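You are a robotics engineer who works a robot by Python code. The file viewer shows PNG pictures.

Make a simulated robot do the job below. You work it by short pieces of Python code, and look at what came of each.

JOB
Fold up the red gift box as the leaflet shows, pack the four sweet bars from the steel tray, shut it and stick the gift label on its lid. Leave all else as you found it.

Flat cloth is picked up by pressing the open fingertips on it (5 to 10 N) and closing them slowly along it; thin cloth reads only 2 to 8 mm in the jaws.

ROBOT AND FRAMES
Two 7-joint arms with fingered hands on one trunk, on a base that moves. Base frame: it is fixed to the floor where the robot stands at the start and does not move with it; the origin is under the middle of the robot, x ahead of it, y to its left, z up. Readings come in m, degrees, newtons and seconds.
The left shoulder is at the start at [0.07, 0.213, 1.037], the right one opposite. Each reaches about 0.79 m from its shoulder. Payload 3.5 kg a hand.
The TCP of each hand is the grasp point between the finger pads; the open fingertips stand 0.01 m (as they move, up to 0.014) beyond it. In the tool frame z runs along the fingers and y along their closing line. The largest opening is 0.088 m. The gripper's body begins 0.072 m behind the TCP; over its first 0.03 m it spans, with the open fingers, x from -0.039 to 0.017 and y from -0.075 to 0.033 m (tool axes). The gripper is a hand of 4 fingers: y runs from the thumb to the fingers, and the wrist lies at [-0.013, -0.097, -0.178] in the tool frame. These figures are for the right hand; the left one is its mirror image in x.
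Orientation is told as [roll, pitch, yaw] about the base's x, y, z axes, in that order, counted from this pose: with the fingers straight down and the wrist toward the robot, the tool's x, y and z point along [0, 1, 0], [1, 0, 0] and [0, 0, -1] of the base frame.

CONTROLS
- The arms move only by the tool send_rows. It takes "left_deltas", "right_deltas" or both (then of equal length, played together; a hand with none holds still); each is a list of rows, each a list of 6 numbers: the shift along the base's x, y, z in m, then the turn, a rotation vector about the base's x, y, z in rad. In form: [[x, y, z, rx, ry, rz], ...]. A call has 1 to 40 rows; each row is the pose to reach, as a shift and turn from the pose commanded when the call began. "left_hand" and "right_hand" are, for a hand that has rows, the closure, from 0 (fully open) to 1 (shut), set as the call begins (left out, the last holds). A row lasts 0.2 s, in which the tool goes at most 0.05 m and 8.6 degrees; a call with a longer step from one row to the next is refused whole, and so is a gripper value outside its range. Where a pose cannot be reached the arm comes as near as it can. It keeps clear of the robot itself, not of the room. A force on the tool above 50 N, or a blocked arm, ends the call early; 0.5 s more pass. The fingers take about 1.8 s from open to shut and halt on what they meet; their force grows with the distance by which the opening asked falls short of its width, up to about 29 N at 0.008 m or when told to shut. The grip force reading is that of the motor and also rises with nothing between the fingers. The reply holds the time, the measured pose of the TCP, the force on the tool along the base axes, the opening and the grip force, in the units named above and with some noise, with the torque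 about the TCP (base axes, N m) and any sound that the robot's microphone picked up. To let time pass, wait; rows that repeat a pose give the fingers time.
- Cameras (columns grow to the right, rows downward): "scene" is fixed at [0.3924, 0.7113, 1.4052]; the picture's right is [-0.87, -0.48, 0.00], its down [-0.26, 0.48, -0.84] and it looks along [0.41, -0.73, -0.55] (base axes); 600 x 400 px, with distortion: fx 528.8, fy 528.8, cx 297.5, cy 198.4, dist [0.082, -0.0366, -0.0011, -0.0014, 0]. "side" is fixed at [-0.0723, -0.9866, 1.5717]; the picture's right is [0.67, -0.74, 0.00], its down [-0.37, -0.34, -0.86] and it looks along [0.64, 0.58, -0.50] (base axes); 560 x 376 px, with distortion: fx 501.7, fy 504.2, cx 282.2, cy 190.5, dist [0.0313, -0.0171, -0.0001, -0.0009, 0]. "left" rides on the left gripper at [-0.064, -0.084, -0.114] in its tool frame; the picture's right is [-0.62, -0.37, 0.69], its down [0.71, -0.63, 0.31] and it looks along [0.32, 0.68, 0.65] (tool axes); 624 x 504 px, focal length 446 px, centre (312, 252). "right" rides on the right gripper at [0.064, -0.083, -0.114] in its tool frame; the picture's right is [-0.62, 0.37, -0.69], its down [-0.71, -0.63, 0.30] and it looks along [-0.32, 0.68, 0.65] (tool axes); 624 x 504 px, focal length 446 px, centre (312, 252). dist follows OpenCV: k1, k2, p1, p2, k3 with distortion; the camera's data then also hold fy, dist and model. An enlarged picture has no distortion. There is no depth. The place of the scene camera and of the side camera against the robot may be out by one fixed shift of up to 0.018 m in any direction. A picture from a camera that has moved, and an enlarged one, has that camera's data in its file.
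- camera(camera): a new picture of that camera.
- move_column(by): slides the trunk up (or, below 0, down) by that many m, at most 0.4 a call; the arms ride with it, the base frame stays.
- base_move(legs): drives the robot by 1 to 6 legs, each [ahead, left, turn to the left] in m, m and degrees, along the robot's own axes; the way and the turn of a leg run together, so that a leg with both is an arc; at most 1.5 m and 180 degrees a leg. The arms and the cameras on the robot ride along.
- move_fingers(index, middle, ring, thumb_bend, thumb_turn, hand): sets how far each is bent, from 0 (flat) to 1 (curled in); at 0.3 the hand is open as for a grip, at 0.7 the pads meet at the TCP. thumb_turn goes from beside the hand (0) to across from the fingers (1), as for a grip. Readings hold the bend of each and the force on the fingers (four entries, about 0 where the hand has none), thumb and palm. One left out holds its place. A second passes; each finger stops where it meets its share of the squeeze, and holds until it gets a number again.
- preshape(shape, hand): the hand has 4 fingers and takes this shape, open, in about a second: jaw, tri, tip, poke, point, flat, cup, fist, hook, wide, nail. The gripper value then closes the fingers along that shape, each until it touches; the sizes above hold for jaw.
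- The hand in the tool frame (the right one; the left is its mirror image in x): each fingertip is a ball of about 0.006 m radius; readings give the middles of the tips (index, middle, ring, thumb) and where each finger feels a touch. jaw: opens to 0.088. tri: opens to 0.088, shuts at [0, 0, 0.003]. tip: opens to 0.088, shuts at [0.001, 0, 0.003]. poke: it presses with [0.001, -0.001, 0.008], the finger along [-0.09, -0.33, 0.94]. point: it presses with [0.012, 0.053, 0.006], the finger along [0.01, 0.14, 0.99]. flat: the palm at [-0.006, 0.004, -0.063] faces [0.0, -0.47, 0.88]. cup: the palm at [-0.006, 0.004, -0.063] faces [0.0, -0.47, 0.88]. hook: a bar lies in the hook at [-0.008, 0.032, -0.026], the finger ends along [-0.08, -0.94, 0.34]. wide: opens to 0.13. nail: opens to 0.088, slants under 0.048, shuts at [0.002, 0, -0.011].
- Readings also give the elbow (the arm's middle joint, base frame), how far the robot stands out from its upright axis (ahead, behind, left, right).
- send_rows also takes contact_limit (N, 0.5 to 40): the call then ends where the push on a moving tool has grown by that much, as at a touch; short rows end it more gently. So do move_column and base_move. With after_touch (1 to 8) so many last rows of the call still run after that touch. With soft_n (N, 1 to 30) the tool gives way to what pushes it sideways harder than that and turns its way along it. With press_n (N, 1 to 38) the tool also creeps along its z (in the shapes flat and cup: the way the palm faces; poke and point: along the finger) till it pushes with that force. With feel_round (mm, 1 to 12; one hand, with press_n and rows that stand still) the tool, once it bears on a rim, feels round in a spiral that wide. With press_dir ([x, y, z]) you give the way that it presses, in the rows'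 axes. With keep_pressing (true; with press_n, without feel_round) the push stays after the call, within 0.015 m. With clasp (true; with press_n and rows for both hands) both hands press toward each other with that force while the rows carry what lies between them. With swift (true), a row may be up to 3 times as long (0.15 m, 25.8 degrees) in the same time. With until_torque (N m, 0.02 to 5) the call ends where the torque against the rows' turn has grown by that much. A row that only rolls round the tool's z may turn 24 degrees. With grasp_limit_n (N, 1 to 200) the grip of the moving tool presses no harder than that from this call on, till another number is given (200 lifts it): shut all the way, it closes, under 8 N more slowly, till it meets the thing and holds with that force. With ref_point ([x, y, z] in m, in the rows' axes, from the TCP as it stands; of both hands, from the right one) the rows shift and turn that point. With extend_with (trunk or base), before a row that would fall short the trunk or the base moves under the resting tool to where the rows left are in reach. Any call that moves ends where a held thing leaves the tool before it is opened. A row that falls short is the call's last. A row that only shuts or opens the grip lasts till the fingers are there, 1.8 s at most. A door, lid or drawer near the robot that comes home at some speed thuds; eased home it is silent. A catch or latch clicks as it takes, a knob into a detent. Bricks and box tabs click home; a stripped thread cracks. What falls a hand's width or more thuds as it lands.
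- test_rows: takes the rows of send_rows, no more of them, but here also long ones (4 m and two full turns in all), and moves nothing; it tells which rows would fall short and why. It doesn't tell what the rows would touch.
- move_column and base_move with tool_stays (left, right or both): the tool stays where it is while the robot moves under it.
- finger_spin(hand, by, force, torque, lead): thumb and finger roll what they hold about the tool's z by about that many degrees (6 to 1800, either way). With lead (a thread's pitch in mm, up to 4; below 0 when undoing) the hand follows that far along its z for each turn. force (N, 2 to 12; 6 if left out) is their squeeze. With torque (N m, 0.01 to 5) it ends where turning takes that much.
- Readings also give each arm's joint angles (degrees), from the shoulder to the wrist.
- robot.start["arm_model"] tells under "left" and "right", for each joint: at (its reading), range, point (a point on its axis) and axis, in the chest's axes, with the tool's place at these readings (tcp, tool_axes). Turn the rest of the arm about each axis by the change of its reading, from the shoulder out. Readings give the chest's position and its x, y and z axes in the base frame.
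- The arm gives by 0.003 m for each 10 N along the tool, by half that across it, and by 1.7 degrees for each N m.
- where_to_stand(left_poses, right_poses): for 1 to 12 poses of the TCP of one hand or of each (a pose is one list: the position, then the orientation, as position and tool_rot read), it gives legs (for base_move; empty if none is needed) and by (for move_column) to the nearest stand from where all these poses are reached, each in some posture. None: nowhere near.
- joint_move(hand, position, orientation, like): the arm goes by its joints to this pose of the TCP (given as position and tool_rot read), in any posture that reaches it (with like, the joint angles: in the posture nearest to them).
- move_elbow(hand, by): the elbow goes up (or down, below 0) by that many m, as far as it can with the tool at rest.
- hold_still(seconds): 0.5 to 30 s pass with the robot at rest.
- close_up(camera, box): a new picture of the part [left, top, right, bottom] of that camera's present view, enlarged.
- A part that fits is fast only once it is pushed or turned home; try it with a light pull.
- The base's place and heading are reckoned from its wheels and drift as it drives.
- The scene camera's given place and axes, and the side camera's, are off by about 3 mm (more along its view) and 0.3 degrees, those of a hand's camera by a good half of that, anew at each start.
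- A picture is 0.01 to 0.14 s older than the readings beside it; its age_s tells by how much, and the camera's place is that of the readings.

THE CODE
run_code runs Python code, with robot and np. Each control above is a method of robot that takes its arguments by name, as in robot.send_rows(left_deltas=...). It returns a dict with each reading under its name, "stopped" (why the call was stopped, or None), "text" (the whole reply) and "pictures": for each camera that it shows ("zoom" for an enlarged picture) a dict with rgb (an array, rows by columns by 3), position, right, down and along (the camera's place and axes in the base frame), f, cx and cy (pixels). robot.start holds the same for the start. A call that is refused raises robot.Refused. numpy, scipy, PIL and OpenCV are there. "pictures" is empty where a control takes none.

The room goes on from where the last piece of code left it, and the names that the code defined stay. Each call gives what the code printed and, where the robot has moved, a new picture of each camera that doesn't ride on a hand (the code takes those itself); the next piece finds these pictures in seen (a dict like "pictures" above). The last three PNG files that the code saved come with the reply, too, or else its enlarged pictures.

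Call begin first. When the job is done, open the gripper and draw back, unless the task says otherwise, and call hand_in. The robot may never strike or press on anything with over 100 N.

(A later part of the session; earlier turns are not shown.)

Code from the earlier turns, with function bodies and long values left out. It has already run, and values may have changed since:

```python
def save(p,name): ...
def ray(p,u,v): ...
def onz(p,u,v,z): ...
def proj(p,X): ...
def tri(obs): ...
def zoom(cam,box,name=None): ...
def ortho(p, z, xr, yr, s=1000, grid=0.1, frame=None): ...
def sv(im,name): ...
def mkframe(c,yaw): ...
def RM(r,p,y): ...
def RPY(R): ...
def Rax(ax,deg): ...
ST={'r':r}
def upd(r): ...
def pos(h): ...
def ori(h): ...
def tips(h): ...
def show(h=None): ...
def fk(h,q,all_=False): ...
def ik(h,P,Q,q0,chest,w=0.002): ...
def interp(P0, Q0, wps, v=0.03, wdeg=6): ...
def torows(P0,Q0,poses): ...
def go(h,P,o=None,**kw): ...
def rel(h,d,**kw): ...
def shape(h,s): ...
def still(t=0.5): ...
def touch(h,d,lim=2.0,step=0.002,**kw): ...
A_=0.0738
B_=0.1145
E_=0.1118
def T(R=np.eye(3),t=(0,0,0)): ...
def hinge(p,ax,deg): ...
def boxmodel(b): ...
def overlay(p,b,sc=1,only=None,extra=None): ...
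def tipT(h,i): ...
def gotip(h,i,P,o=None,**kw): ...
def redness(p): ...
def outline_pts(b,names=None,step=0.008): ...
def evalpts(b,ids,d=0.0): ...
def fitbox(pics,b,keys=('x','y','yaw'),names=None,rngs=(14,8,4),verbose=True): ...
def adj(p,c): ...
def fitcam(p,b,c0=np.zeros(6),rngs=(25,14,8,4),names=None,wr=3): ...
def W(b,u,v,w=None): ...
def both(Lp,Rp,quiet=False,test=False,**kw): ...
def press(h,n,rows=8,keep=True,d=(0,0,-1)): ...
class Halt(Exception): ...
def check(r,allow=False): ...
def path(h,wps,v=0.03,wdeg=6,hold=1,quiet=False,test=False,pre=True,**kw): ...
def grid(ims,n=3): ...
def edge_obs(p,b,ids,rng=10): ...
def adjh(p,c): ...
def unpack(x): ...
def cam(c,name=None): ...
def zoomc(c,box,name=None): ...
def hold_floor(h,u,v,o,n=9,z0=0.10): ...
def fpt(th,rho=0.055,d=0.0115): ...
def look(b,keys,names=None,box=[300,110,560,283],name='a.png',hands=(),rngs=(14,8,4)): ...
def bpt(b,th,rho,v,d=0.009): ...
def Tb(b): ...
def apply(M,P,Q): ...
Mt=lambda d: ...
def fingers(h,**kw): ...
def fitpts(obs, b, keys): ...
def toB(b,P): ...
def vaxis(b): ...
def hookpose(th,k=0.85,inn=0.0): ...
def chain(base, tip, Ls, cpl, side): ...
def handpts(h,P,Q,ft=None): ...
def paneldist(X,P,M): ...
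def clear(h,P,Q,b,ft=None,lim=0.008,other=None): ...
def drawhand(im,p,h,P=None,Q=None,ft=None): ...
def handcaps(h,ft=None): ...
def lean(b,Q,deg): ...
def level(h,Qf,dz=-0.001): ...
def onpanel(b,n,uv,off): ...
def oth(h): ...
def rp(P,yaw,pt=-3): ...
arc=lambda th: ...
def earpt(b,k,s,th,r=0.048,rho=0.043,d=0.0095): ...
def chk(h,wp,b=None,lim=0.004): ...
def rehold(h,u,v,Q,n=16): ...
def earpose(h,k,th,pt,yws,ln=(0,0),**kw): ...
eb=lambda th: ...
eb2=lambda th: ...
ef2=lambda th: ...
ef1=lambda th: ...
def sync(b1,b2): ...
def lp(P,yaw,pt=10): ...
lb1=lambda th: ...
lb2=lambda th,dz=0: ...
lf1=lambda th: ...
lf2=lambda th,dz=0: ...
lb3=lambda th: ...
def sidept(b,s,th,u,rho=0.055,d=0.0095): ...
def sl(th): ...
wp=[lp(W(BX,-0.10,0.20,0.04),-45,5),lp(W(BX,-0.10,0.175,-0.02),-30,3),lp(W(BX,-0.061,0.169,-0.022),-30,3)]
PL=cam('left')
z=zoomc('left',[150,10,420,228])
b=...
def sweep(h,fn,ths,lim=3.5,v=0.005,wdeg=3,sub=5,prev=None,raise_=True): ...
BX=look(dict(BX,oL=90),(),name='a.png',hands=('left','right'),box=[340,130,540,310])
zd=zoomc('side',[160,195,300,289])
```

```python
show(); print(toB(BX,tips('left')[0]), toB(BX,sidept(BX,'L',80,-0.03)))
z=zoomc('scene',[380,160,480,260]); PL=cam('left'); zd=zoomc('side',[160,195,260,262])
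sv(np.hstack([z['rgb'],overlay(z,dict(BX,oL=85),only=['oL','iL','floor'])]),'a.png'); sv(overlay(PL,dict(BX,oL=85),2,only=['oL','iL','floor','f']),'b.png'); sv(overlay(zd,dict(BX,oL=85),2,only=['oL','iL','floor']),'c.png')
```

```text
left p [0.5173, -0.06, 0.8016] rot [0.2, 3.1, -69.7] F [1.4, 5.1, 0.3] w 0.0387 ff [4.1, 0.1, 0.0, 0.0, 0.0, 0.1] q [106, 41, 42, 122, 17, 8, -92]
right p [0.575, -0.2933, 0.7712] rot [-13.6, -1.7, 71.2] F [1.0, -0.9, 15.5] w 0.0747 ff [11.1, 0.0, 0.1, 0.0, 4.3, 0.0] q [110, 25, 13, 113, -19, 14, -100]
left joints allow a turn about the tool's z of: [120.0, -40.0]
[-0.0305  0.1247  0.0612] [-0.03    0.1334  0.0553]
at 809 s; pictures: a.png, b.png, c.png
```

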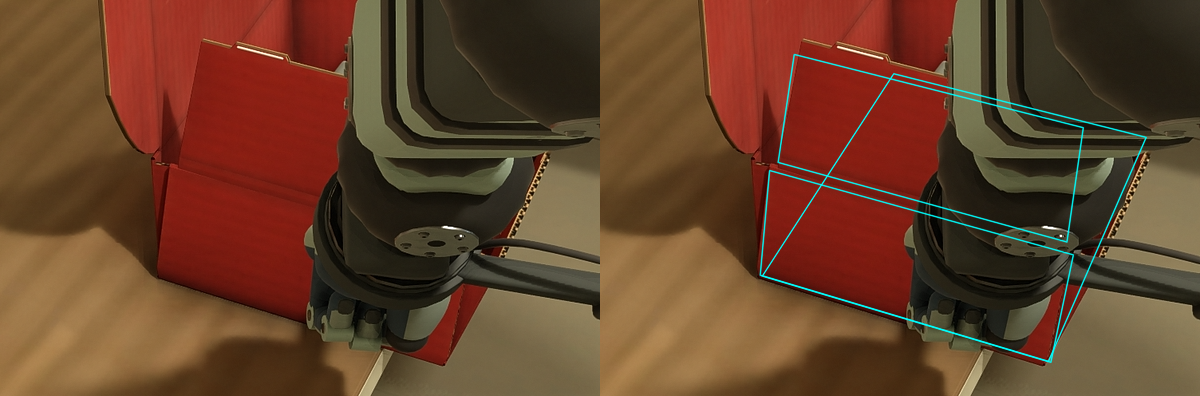

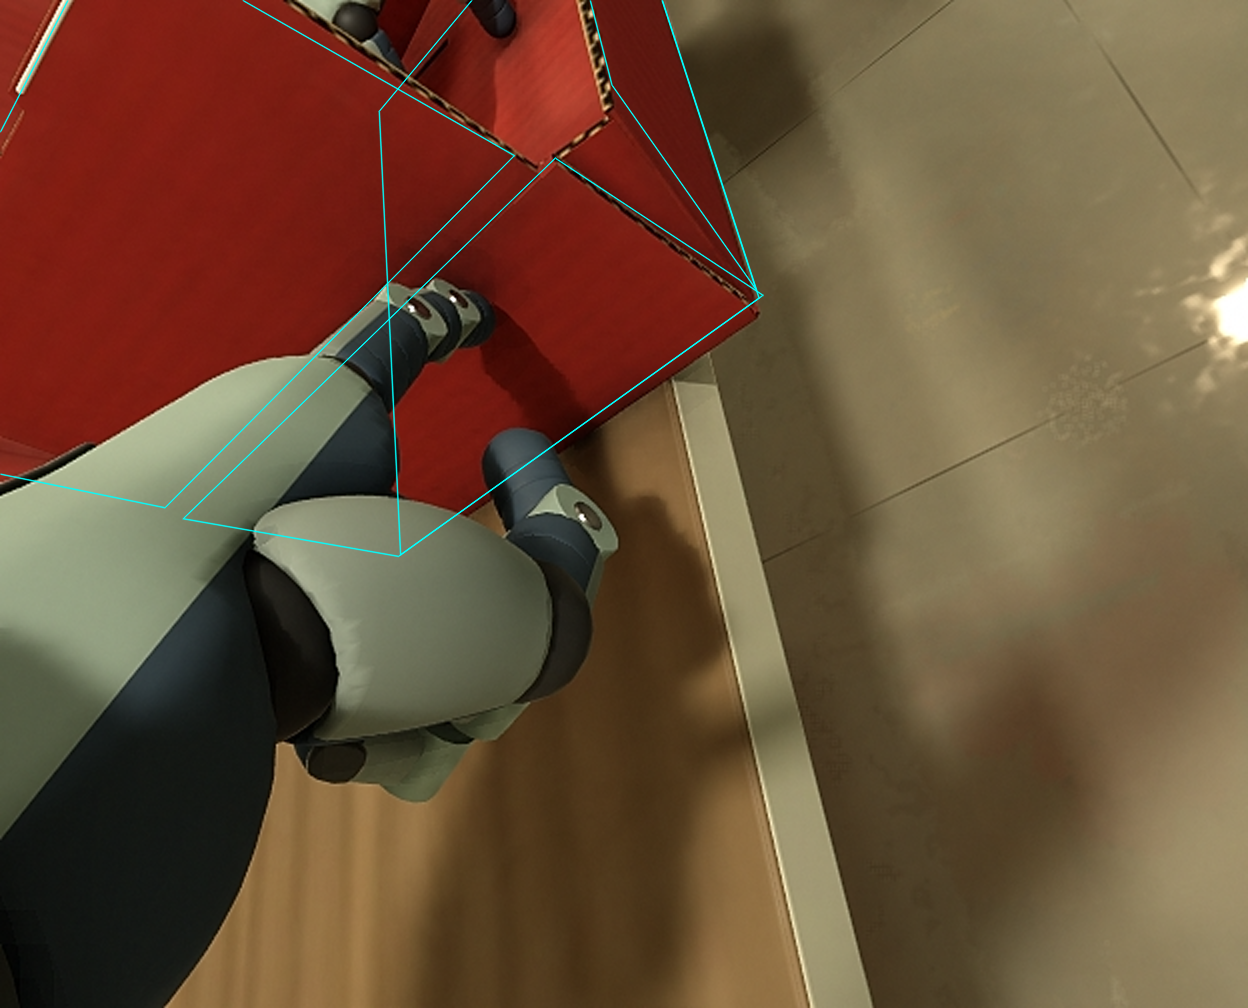

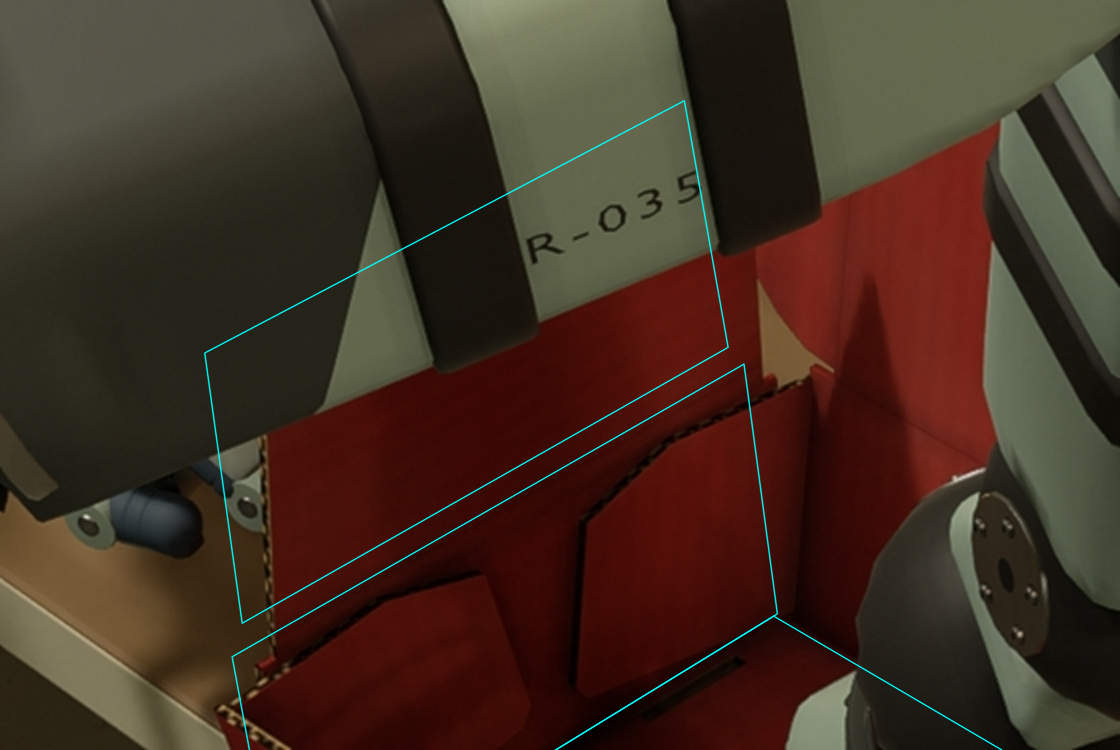

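```python
rel('left',(0,0.05,0.0),v=0.008,quiet=True)
go('left',W(BX,-0.03,0.27,0.12),(0,0,-85),quiet=True)
shape('left','jaw'); upd(robot.send_rows(left_deltas=[[0]*6]*2,left_hand=0))
FT={}
for bd in (0.62,0.45,0.3,0.15,0.0):
    fingers('left',index=bd,middle=bd,ring=bd); still(1.0); FT[bd]=np.array(ST['r']['left_fingertips']); print(bd,ST['r']['left_bend'],FT[bd].tolist())
fingers('left',thumb_bend=0.68); still(1.0); print(ST['r']['left_bend'],ST['r']['left_fingertips'])
BX=look(dict(BX,oL=63),('oL',),names=['oL','iL'],name='a.png',hands=('left',),box=[340,130,540,310])
```

```text
0.62 [0.61, 0.62, 0.62, 0.34, 0.97] [[-0.0065, 0.0151, 0.0037], [0.0104, 0.0153, 0.0028], [0.0221, 0.0148, 0.0002], [0.0, -0.0498, 0.0005]]
0.45 [0.45, 0.45, 0.45, 0.34, 0.97] [[-0.0045, 0.0346, 0.0034], [0.0089, 0.0327, 0.0029], [0.0228, 0.0331, -0.0002], [0.0, -0.0498, 0.0005]]
0.3 [0.3, 0.3, 0.3, 0.34, 0.97] [[-0.0051, 0.0491, 0.0022], [0.009, 0.0496, 0.0025], [0.0236, 0.0492, 0.0004], [0.0, -0.0498, 0.0005]]
0.15 [0.14, 0.15, 0.15, 0.33, 0.99] [[-0.0074, 0.0679, -0.0074], [0.0089, 0.0713, -0.003], [0.0255, 0.0668, -0.008], [0.0, -0.0498, 0.0005]]
0.0 [0.01, 0.0, 0.0, 0.32, 1.0] [[-0.0104, 0.081, -0.0201], [0.0094, 0.0894, -0.0167], [0.0277, 0.0807, -0.02], [0.0, -0.0498, 0.0005]]
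[0.01, 0.0, 0.0, 0.22, 1.0] [[-0.0104, 0.081, -0.0201], [0.0094, 0.0894, -0.0167], [0.0277, 0.0807, -0.02], [-0.0038, -0.0205, 0.0051]]
fit {'oL': 63.0458} n [16, 8] med 2.41
at 830 s; pictures: scene, side, a.png, b.png
```

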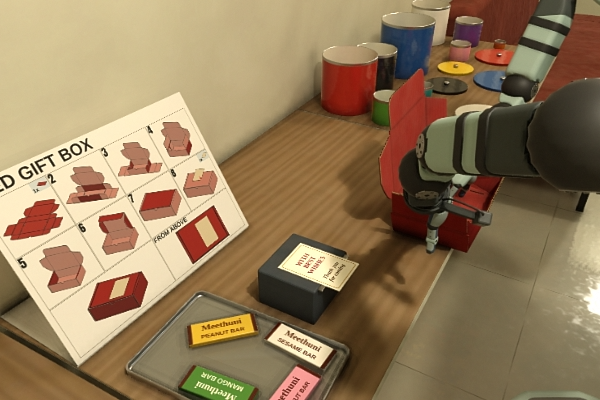

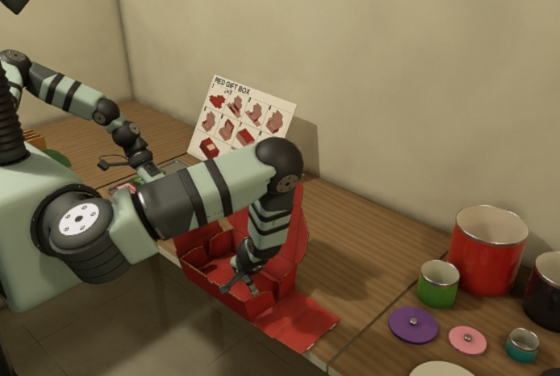

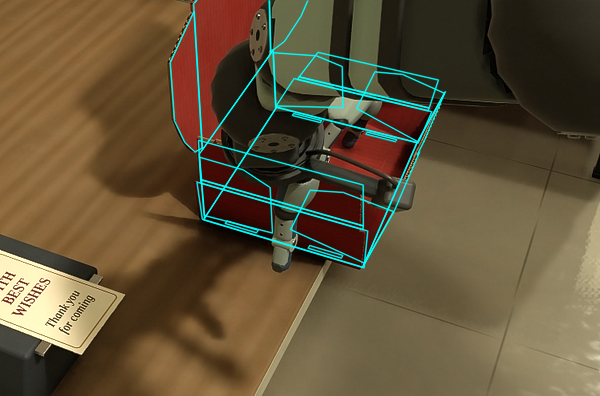

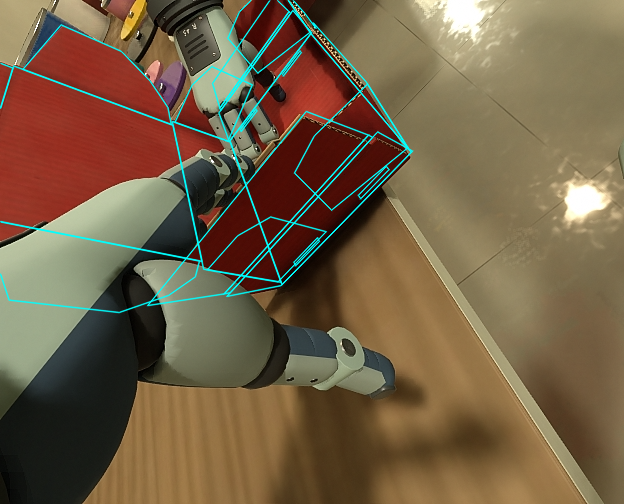

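```python
still(1.0); print(ST['r']['left_bend'],ST['r']['left_fingertips'])
tmL=np.array([0.0094,0.0894,-0.0167]); V2=B_+.0695+.0065
def rollpose(h,s_,u=-0.003,r=0.048,pt=0,d=0.0095):
    s='L' if h=='left' else 'R'; sg=1 if s=='L' else -1
    bb=dict(BX,**{'o'+s:min(90,90+s_),'i'+s:max(0,s_)})
    Q=RM(0,pt,-sg*90+BX['yaw']); P=onpanel(bb,'i'+s,(u,sg*(V2+r)),-d)
    return P-Q@(tmL*[sg,1,1]),Q,bb
for s_ in (-35,-27,-10,0,30,60,90,105,115):
    P,Q,bb=rollpose('left',s_); print(s_,toB(BX,P),clear('left',P,Q,bb,other=oth('right')))
path('left',[(pos('left')+[0,0.025,0],None)]+[rollpose('left',s_)[:2] for s_ in (-35,0,30,60,90,115)],test=True)
```

```text
[0.01, 0.0, 0.0, 0.22, 1.0] [[-0.0104, 0.081, -0.0201], [0.0094, 0.0894, -0.0167], [0.0277, 0.0807, -0.02], [-0.0038, -0.0205, 0.0051]]
-35 [-0.0124  0.2828  0.0822] middletip-iL:0 indextip-iL:5 ringtip-iL:6 middle-iL:6 ring-iL:7
-27 [-0.0124  0.2687  0.0923] middletip-iL:1 indextip-iL:6 ringtip-iL:7 middle-iL:8
-10 [-0.0124  0.2348  0.1066] middletip-iL:0
0 [-0.0124  0.2134  0.1101] middletip-iL:0
30 [-0.0124  0.1864  0.1082] middletip-iL:0
60 [-0.0124  0.1638  0.0935] middletip-iL:1 indextip-iL:8 ringtip-iL:8
90 [-0.0124  0.1513  0.0697] middletip-iL:0 ringtip-iL:4 indextip-iL:4 middle-iL:7
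105 [-0.0124  0.1499  0.0563] middletip-iL:1 ringtip-iL:1 indextip-iL:2 middle-iL:3 index-iL:4
115 [-0.0124  0.1509  0.0474] ringtip-iL:0 indextip-iL:0 index-iL:0 middletip-iL:0 middle-iL:1 index-sL:2 middle-sL:4 ring-iL:5 ring-sL:8
every row is in reach
at 833 s; pictures: scene, side
```

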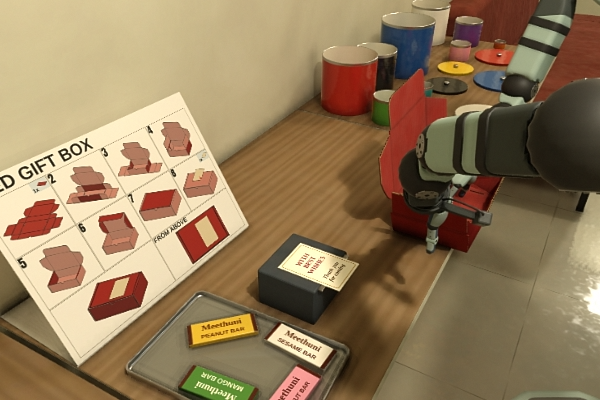

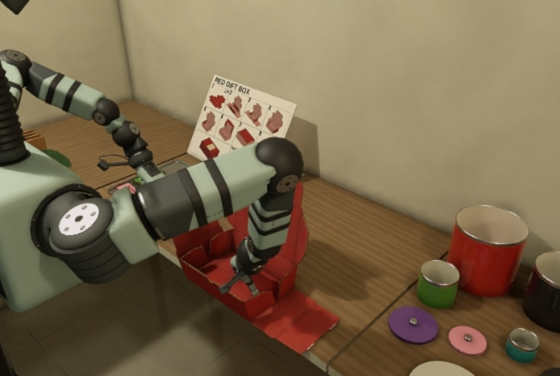

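```python
rl=lambda s_: rollpose('left',s_,r=np.interp(s_,[40,80],[0.054,0.048]))[:2]
path('left',[(pos('left')+[0,0.025,0],None),rl(-36)],v=0.012,quiet=True)
th=sweep('left',rl,(-25,-12,0,8,16,26,38,50),lim=6,prev=-36,raise_=False)
bb=dict(BX,oL=90,iL=th-5); print(toB(BX,tips('left')[1]))
look(bb,(),name='a.png',hands=('left','right'),box=[340,130,540,310])
zd=zoomc('side',[160,195,280,276]); sv(zd['rgb'],'c.png')
```

```text
-25:0.1 -12:0.4 0:0.4 8:0.5 16:1.2 26:1.3 38:6.0 50:4.6
[-0.0056  0.0806  0.1148]
at 851 s; pictures: scene, side, a.png, b.png, c.png
```

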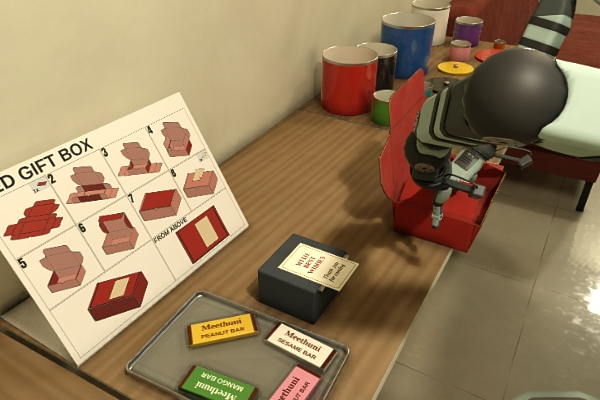

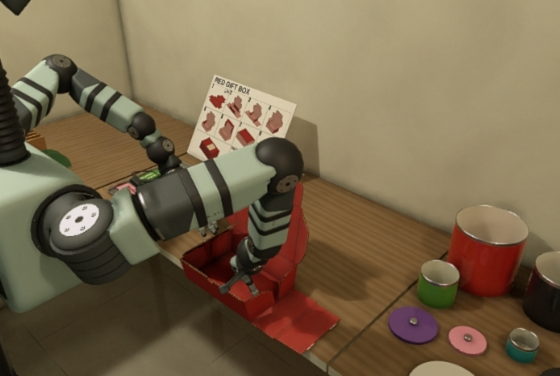

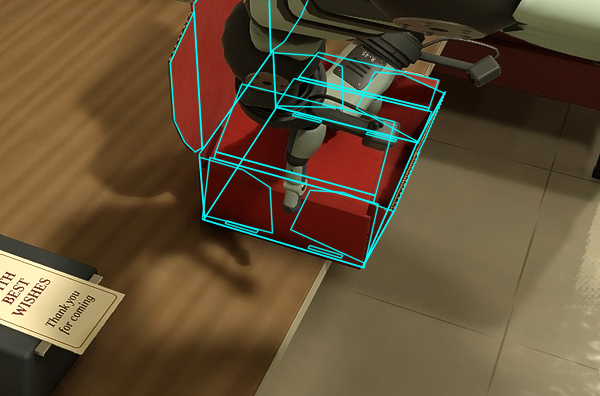

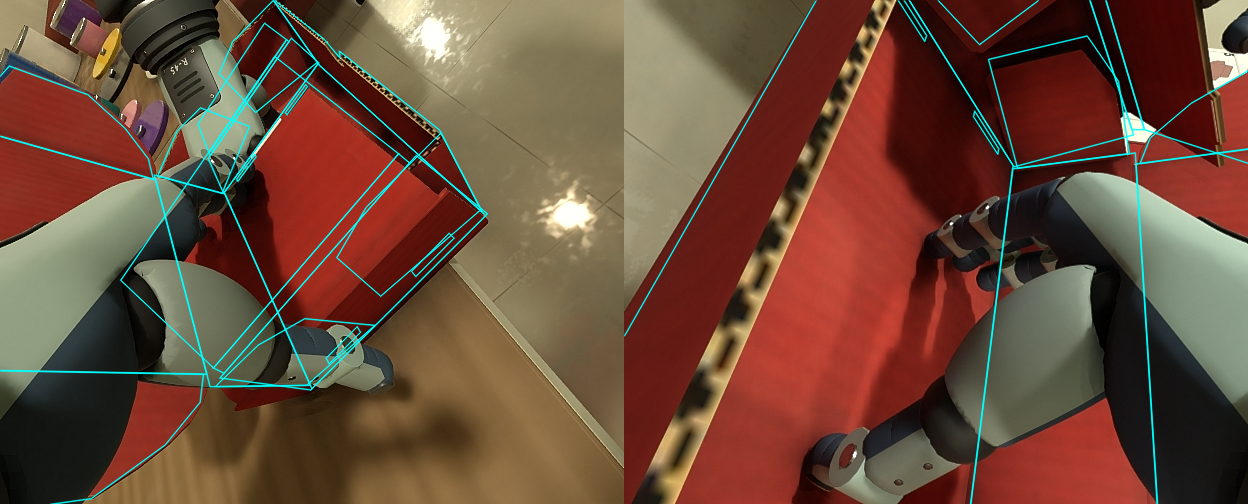

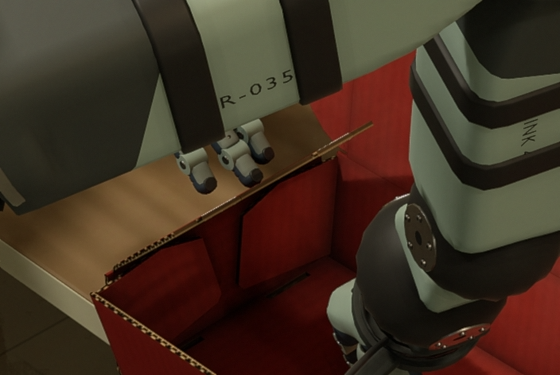

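```python
PL=cam('left'); z=zoomc('left',[290,60,500,230]); zd=zoomc('side',[175,215,255,269]); zr=zoomc('right',[380,0,624,197])
V1=B_+.0695; V3=V2+.0665
b=fitpts([(PL,'oL',(-.075,V1),445,188),(PL,'iL',(-.068,V3),310,80)],dict(BX,oL=80,iL=50),('oL','iL'))
sv(np.hstack([z['rgb'],overlay(z,b,only=['oL','iL','sL','f','efL'])]),'a.png'); sv(np.hstack([zd['rgb'],overlay(zd,b,only=['oL','iL','sL','ebL','efL'])]),'b.png'); sv(zr['rgb'],'c.png'); show()
```

```text
{'oL': 71.547, 'iL': 79.217} [ 0.9 -5.  -0.9  6.1]
left p [0.5577, -0.0993, 0.8611] rot [0.0, 0.4, -90.0] F [1.6, -0.4, 3.2] w 0.0874 ff [0.0, 4.6, 0.0, 0.0, 0.0, 0.1] q [111, 33, 48, 109, 20, -17, -101]
right p [0.5736, -0.2937, 0.7717] rot [-13.5, -1.7, 71.4] F [0.9, 1.4, 17.3] w 0.0744 ff [11.0, 0.1, 0.0, 0.0, 6.0, 0.1] q [110, 25, 13, 113, -19, 14, -100]
left joints allow a turn about the tool's z of: [110.0, -190.0]
at 853 s; pictures: a.png, b.png, c.png
```

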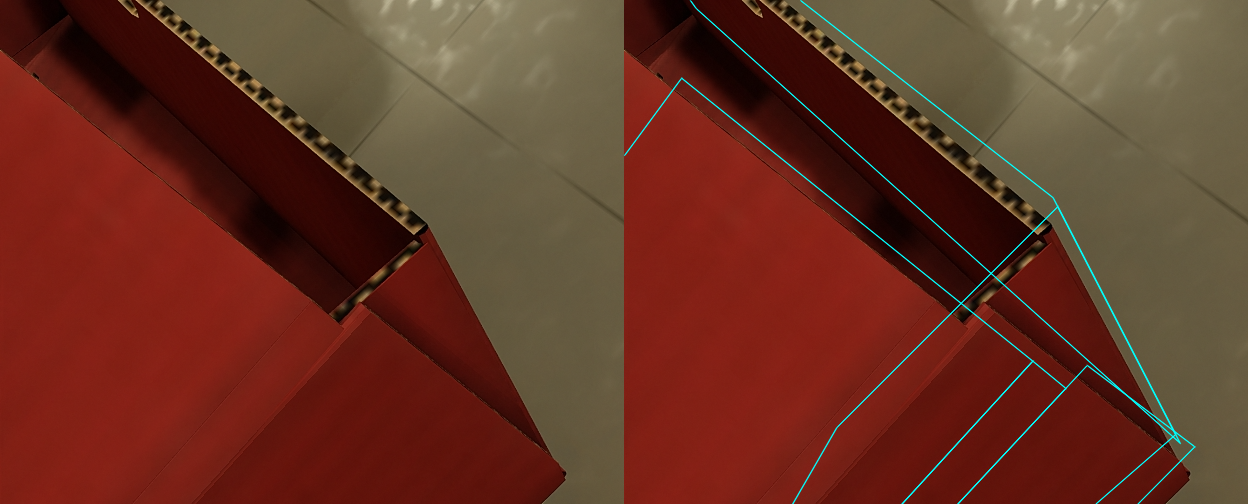

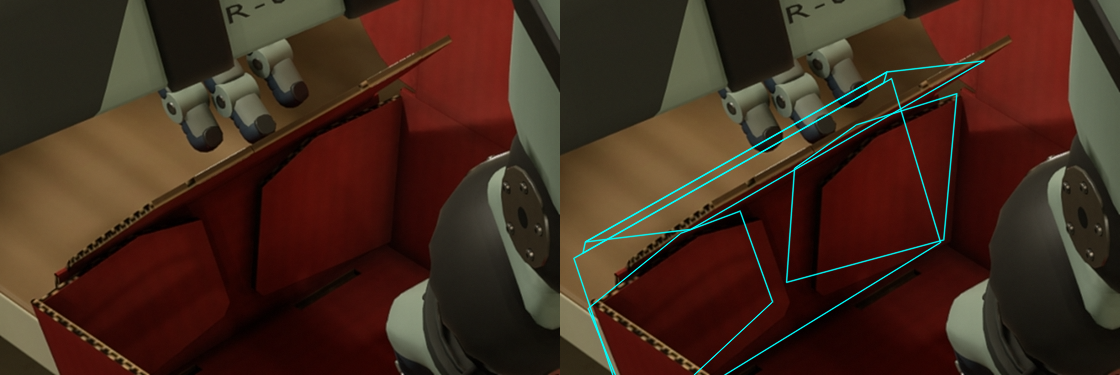

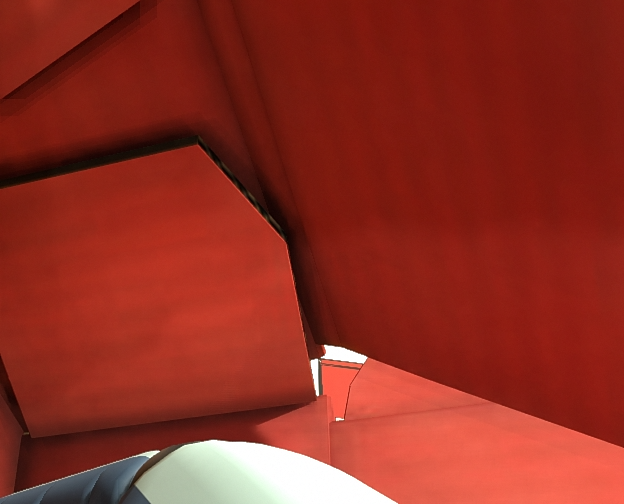

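```python
th=sweep('left',rl,(62,74,86,96,106,115),lim=8,prev=50,raise_=False)
bb=dict(BX,oL=90,iL=th-10); print(toB(BX,tips('left')[1]))
look(bb,(),name='a.png',hands=('left','right'),box=[340,130,540,310])
zd=zoomc('side',[160,195,280,276]); sv(zd['rgb'],'c.png')
```

```text
62:1.8 74:2.2 86:2.1 96:2.6 106:1.9 115:2.4
[-0.0021  0.0605  0.0677]
at 863 s; pictures: scene, side, a.png, b.png, c.png
```

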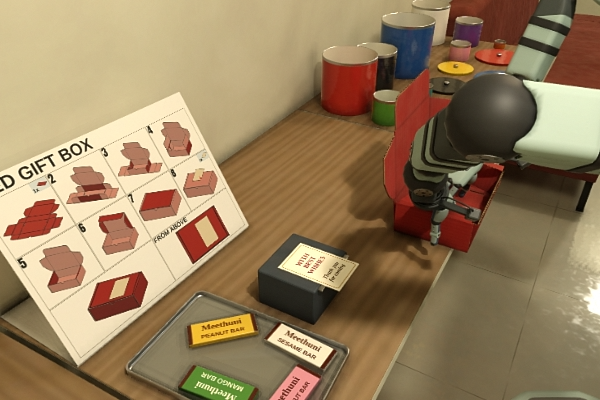

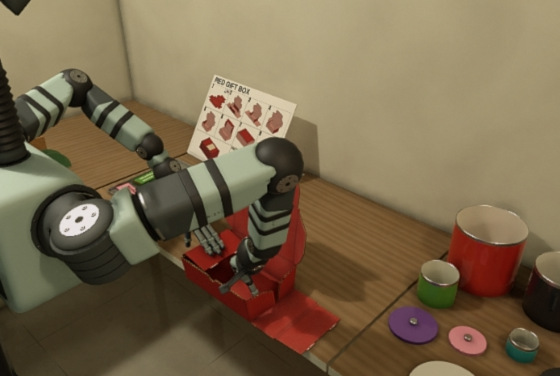

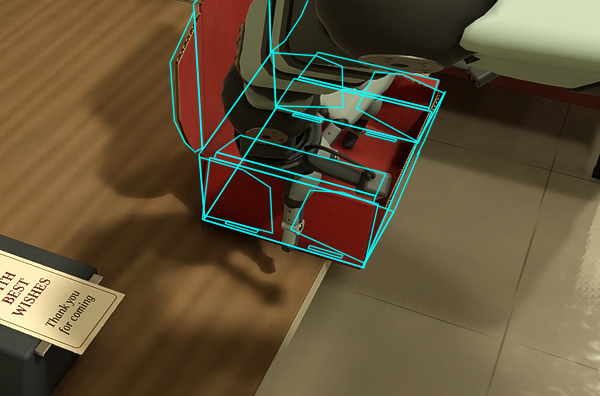

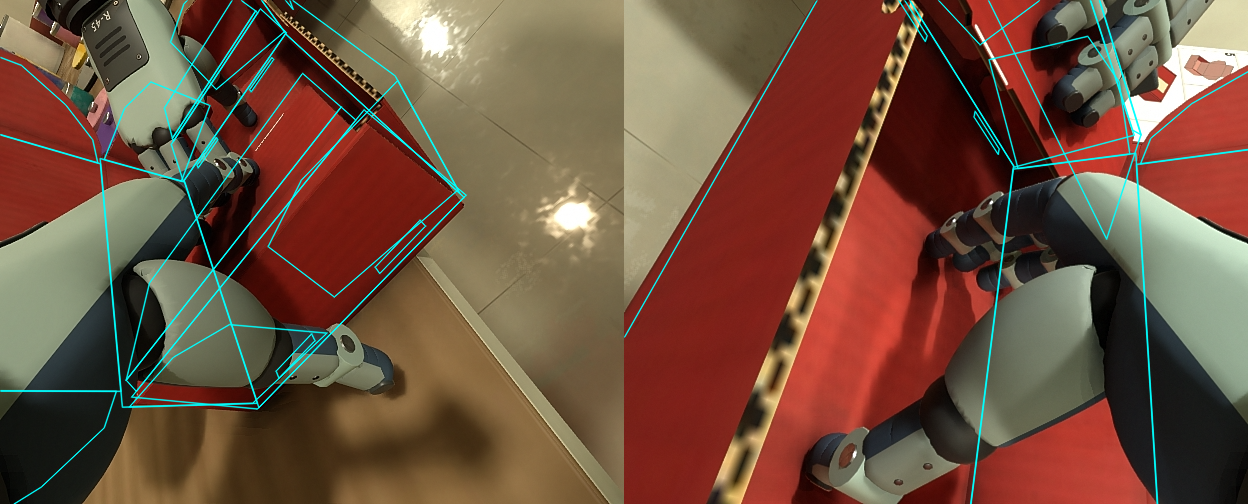

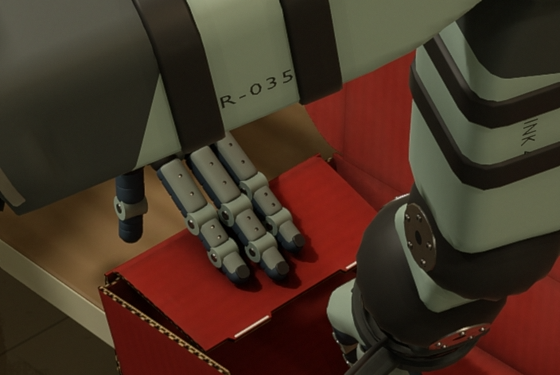

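```python
def rollstep(h,v,w,bd,u=-0.0124,lim=7):
    sg=1 if h=='left' else -1
    r=go(h,W(BX,u,sg*v,w),(0,0,-sg*90+BX['yaw']),v=0.004,quiet=True,pre=False,contact_limit=lim,hold=2)
    if r['stopped']: show(); raise Halt('touch')
    f1=ST['r'][h+'_finger forces']
    r=fingers(h,index=bd,middle=bd,ring=bd); t=tips(h)
    print(bd,'tcp',toB(BX,pos(h))[1:],'mid',toB(BX,t[1])[1:],'th',toB(BX,t[3])[1:],f1,r[h+'_finger forces'],[l for l in r['text'].split('\n') if 'sound' in l or 'click' in l])
for st in [(0.142,0.054,0.075),(0.133,0.060,0.15),(0.122,0.063,0.225),(0.111,0.065,0.3),(0.106,0.052,0.36)]: rollstep('left',*st)
look(dict(BX,oL=90,iL=120,f=87,b=85),(),name='a.png',hands=('left','right'),box=[340,130,540,310])
zd=zoomc('side',[160,195,280,276]); sv(zd['rgb'],'c.png')
```

```text
0.075 tcp [0.1438 0.0532] mid [0.0618 0.0625] th [0.1653 0.0474] [0.0, 0.6, 0.1, 0.0, 0.0, 0.0] [0.0, 0.0, 1.5, 0.0, 0.1, 0.0] []
0.15 tcp [0.1323 0.0588] mid [0.0598 0.0612] th [0.1525 0.054 ] [0.0, 0.9, 0.3, 0.0, 0.0, 0.1] [0.0, 2.1, 0.1, 0.1, 0.1, 0.0] []
0.225 tcp [0.1221 0.0629] mid [0.0571 0.062 ] th [0.1323 0.0594] [0.1, 0.7, 0.0, 0.0, 0.1, 0.0] [0.0, 1.4, 0.1, 0.0, 0.0, 0.1] []
0.3 tcp [0.1122 0.0638] mid [0.0564 0.0598] th [0.1223 0.0609] [0.1, 1.0, 0.1, 0.0, 3.1, 0.0] [0.6, 0.6, 0.1, 0.0, 2.8, 0.0] []
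0.36 tcp [0.107  0.0534] mid [0.067  0.0511] th [0.1202 0.0501] [1.6, 0.0, 0.1, 0.1, 6.4, 0.1] [0.0, 2.0, 0.0, 0.0, 6.6, 0.0] []
at 880 s; pictures: scene, side, a.png, b.png, c.png
```

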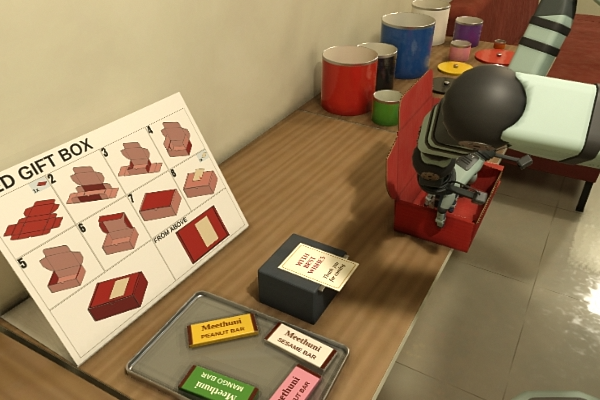

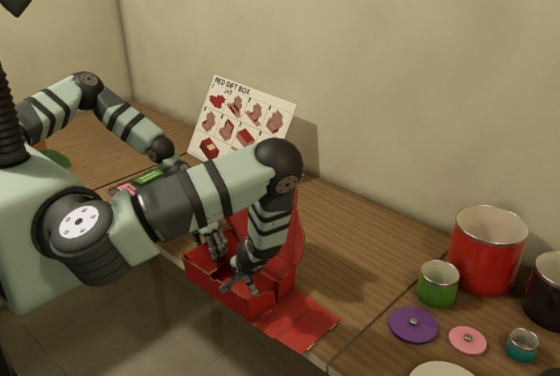

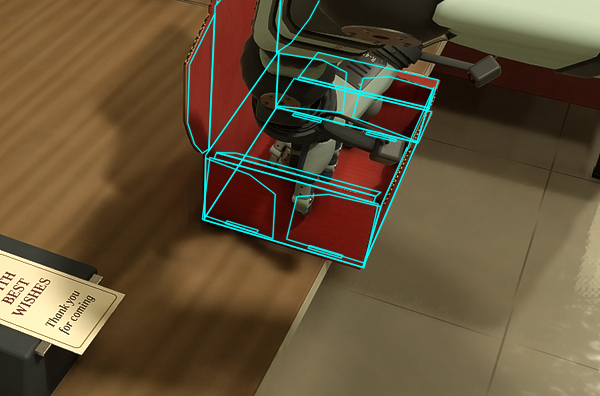

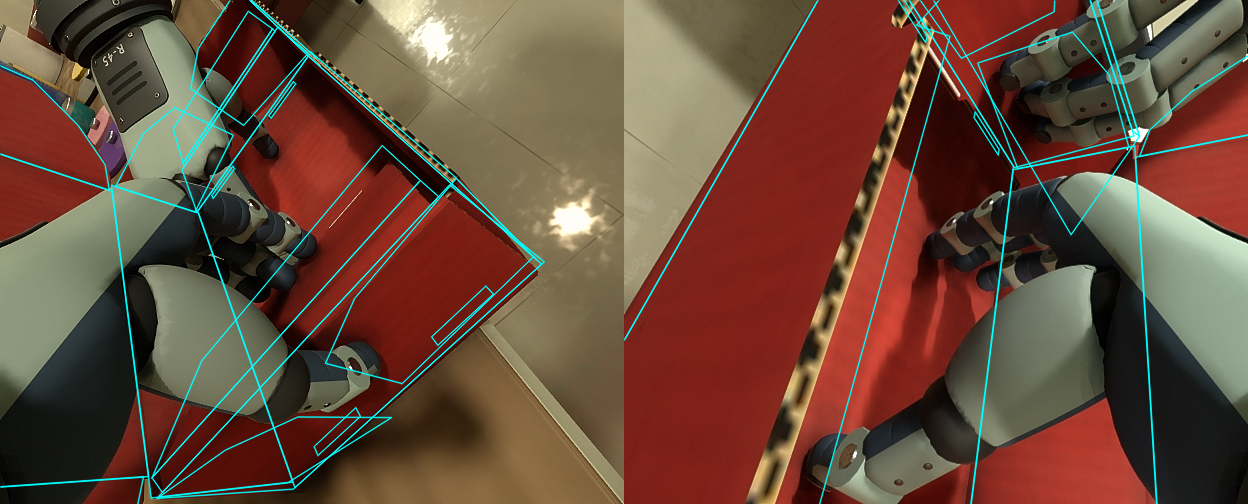

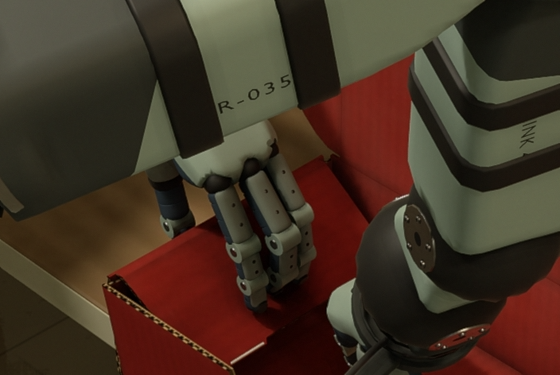

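```python
for st in [(0.110,0.041,0.45),(0.110,0.032,0.54),(0.110,0.027,0.62)]: rollstep('left',*st)
show('left')
PR=cam('right','a.png'); zd=zoomc('side',[160,195,280,276],'c.png'); cam('left','b.png');
```

```text
0.45 tcp [0.1098 0.0411] mid [0.0841 0.038 ] th [0.1217 0.0393] [1.8, 0.1, 0.0, 0.0, 4.1, 0.0] [0.1, 2.4, 0.1, 0.1, 4.8, 0.0] []
0.54 tcp [0.1085 0.0316] mid [0.0869 0.0299] th [0.1227 0.0287] [0.0, 2.5, 0.0, 0.0, 4.7, 0.0] [1.6, 0.8, 0.0, 0.0, 1.9, 0.1] []
0.62 tcp [0.1073 0.0287] mid [0.09   0.0237] th [0.1215 0.0255] [0.6, 0.2, 1.1, 0.0, 0.6, 0.1] [1.5, 6.1, 0.9, 0.0, 3.4, 0.1] []
left p [0.5563, -0.1595, 0.7887] rot [0.3, -0.2, -90.6] F [-0.5, -5.1, 1.4] w 0.0197 ff [1.5, 6.1, 0.9, 0.0, 3.4, 0.1] q [99, 22, 48, 100, 14, -10, -101]
at 891 s; pictures: scene, side, a.png, c.png, b.png
```

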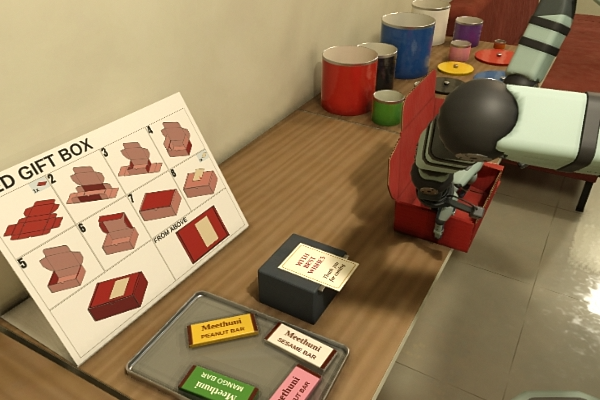

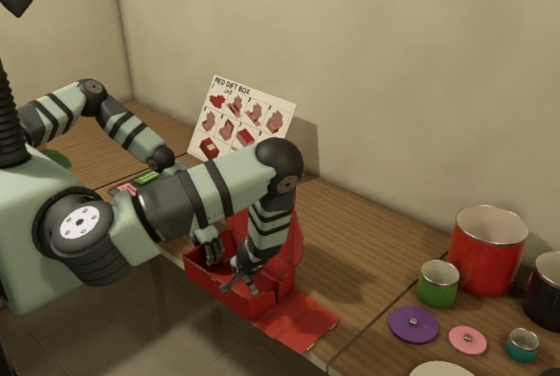

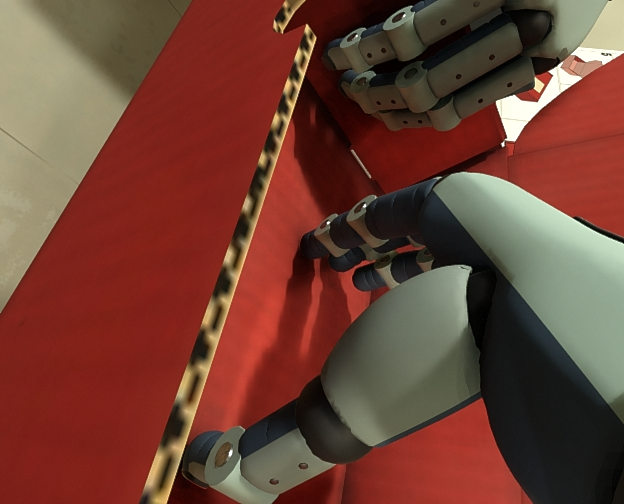

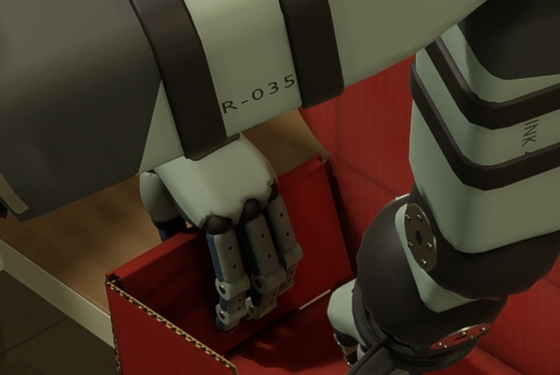

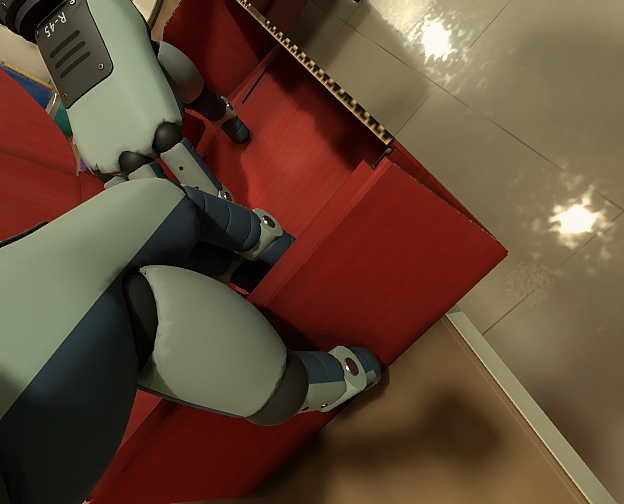

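```python
def say(r): 
    t=[l for l in r['text'].split('\n') if not any(l.startswith(s) for s in ['left_','right_','time_s','trunk travel','robot x','stands out','chest ','left joints','right joints'])]
    return t
for bd,tb in ((0.68,0.70),(0.76,0.74)):
    r=fingers('left',index=bd,middle=bd,ring=bd,thumb_bend=tb); t=tips('left')
    print(bd,[np.round(toB(BX,x)[1:],4).tolist() for x in t],r['left_finger forces'],r['left_ft_force'],say(r))
r=still(0.5); print(say(r),[np.round(toB(BX,x)[1:],4).tolist() for x in tips('left')],r['left_finger forces'])
zoomc('right',[270,60,530,270],'a.png'); zd=zoomc('side',[160,195,280,276],'c.png'); cam('left','b.png');
```

```text
0.68 [[0.0899, 0.0245], [0.0897, 0.023], [0.0912, 0.0278], [0.1224, 0.0249]] [2.9, 6.1, 4.8, 0.1, 8.7, 0.1] [-0.4, -4.7, 4.5] []
0.76 [[0.0907, 0.0233], [0.0903, 0.0221], [0.0922, 0.0279], [0.122, 0.0259]] [4.7, 7.9, 7.4, 0.0, 14.2, 0.0] [-0.2, -4.3, 4.4] []
[] [[0.0907, 0.0233], [0.0903, 0.0221], [0.0922, 0.0279], [0.122, 0.0259]] [4.7, 7.9, 7.4, 0.0, 14.3, 0.0]
at 896 s; pictures: scene, side, a.png, c.png, b.png
```

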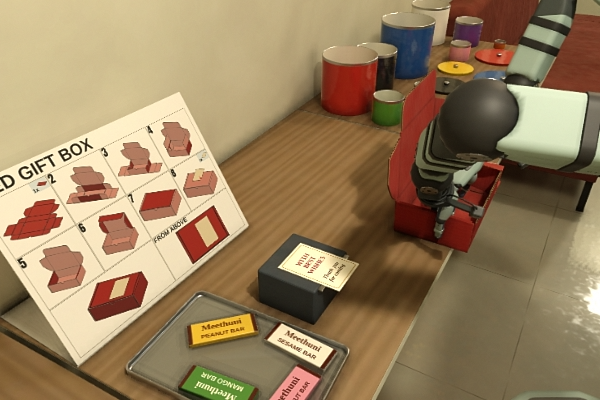

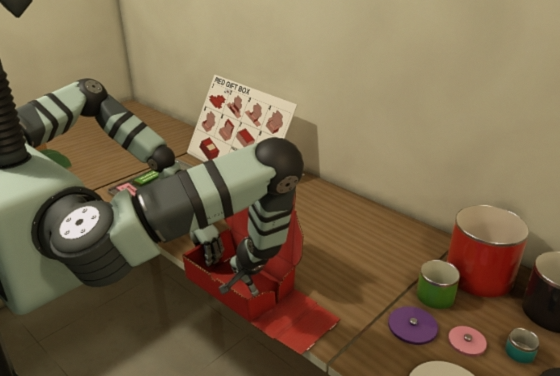

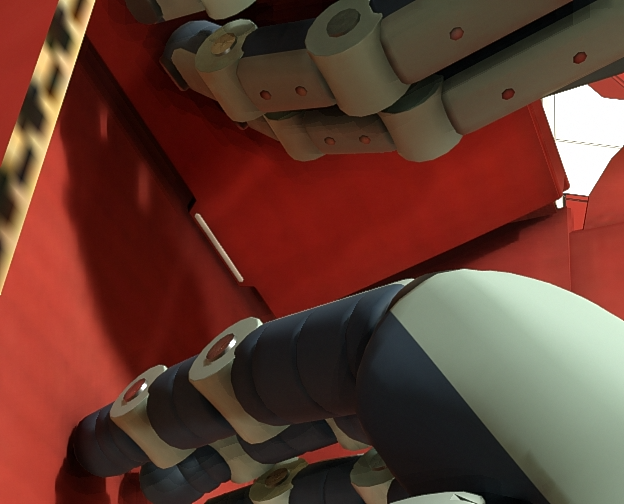

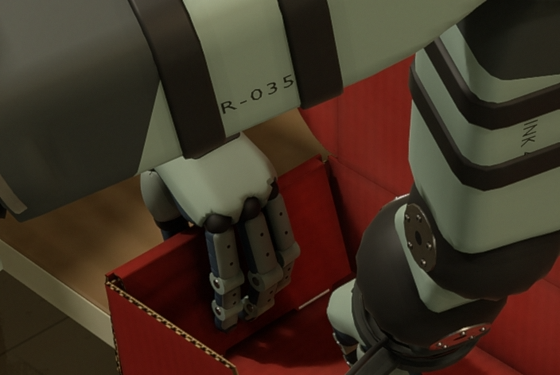

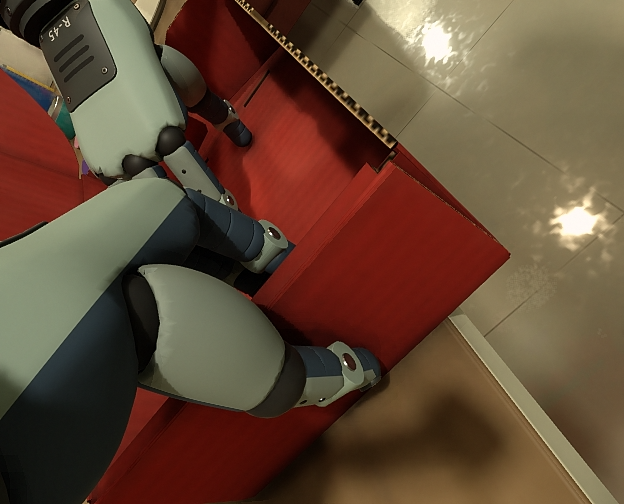

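```python
print(r['text'])
zd=zoomc('side',[175,235,245,282],'c.png'); zoomc('left',[330,110,450,207],'b.png'); z=zoomc('right',[320,110,420,191]); sv(np.hstack([z['rgb'],overlay(z,dict(BX,oL=90,iL=170),only=['iL','slot1L','floor'])]),'a.png')
```

```text
time_s: 895.0
left_position: [0.5564, -0.1595, 0.7895]
left_tool_rot: [0.2, -0.5, -90.7]
left_ft_force: [-0.8, -4.4, 5.0]
left_mean force: [-0.56, -4.65, 5.09]
left_wrist_torque: [-0.14, -0.04, -0.24]
left_gripper_width: 0.0173
left_grasp_force: 17.2
left_shape: fingers
left_bend: [0.57, 0.57, 0.61, 0.67, 1.0]
left_finger forces: [4.7, 7.9, 7.4, 0.0, 14.3, 0.0]
left_fingertips: [[-0.0053, 0.0166, 0.0063], [0.0108, 0.0168, 0.0076], [0.0234, 0.0149, 0.0018], [0.0007, -0.0147, 0.0035]]
left_touch: [[-0.0055, 0.0129, 0.007], [0.01, 0.0141, 0.0082], [0.0238, 0.0117, 0.0032], [-0.0005, -0.0119, 0.0041]]
left_joint angles: [98.9, 21.6, 48.6, 99.9, 14.3, -10.3, -100.7]
left_elbow: [0.4808, 0.1397, 1.1623]
right_position: [0.5741, -0.2941, 0.7723]
right_tool_rot: [-13.4, -1.4, 71.4]
right_ft_force: [1.5, 1.8, 14.8]
right_mean force: [1.36, 1.75, 15.21]
right_still pressing with: 16
right_wrist_torque: [0.13, 0.04, -0.02]
right_gripper_width: 0.0743
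right_grasp_force: 0.1
right_shape: jaw
right_bend: [0.36, 0.3, 0.3, 0.38, 0.97]
right_finger forces: [8.7, 0.1, 0.0, 0.0, 6.2, 0.0]
right_fingertips: [[0.0052, 0.0435, 0.0033], [-0.0093, 0.0499, 0.0035], [-0.0231, 0.0498, 0.0001], [0.0005, -0.0468, 0.0]]
right_touch: [[0.0071, 0.0486, 0.0083], -, -, [0.0053, -0.0514, 0.0057]]
right_joint angles: [111.1, 25.2, 12.8, 113.7, -18.7, 13.4, -100.0]
right_elbow: [0.4586, -0.4945, 1.2102]
trunk travel left (down, up): [-0.704, 0.136]
robot x, y, heading: [0.1284, -0.1652, -0.2]
stands out: [0.491, 0.265, 0.374, 0.402]
chest position: [0.1301, -0.1613, 1.1383]
chest axes: [[1.0, -0.0032, -0.0015], [0.0032, 1.0, 0.0003], [0.0015, -0.0003, 1.0]]
at 898 s; pictures: c.png, b.png, a.png
```

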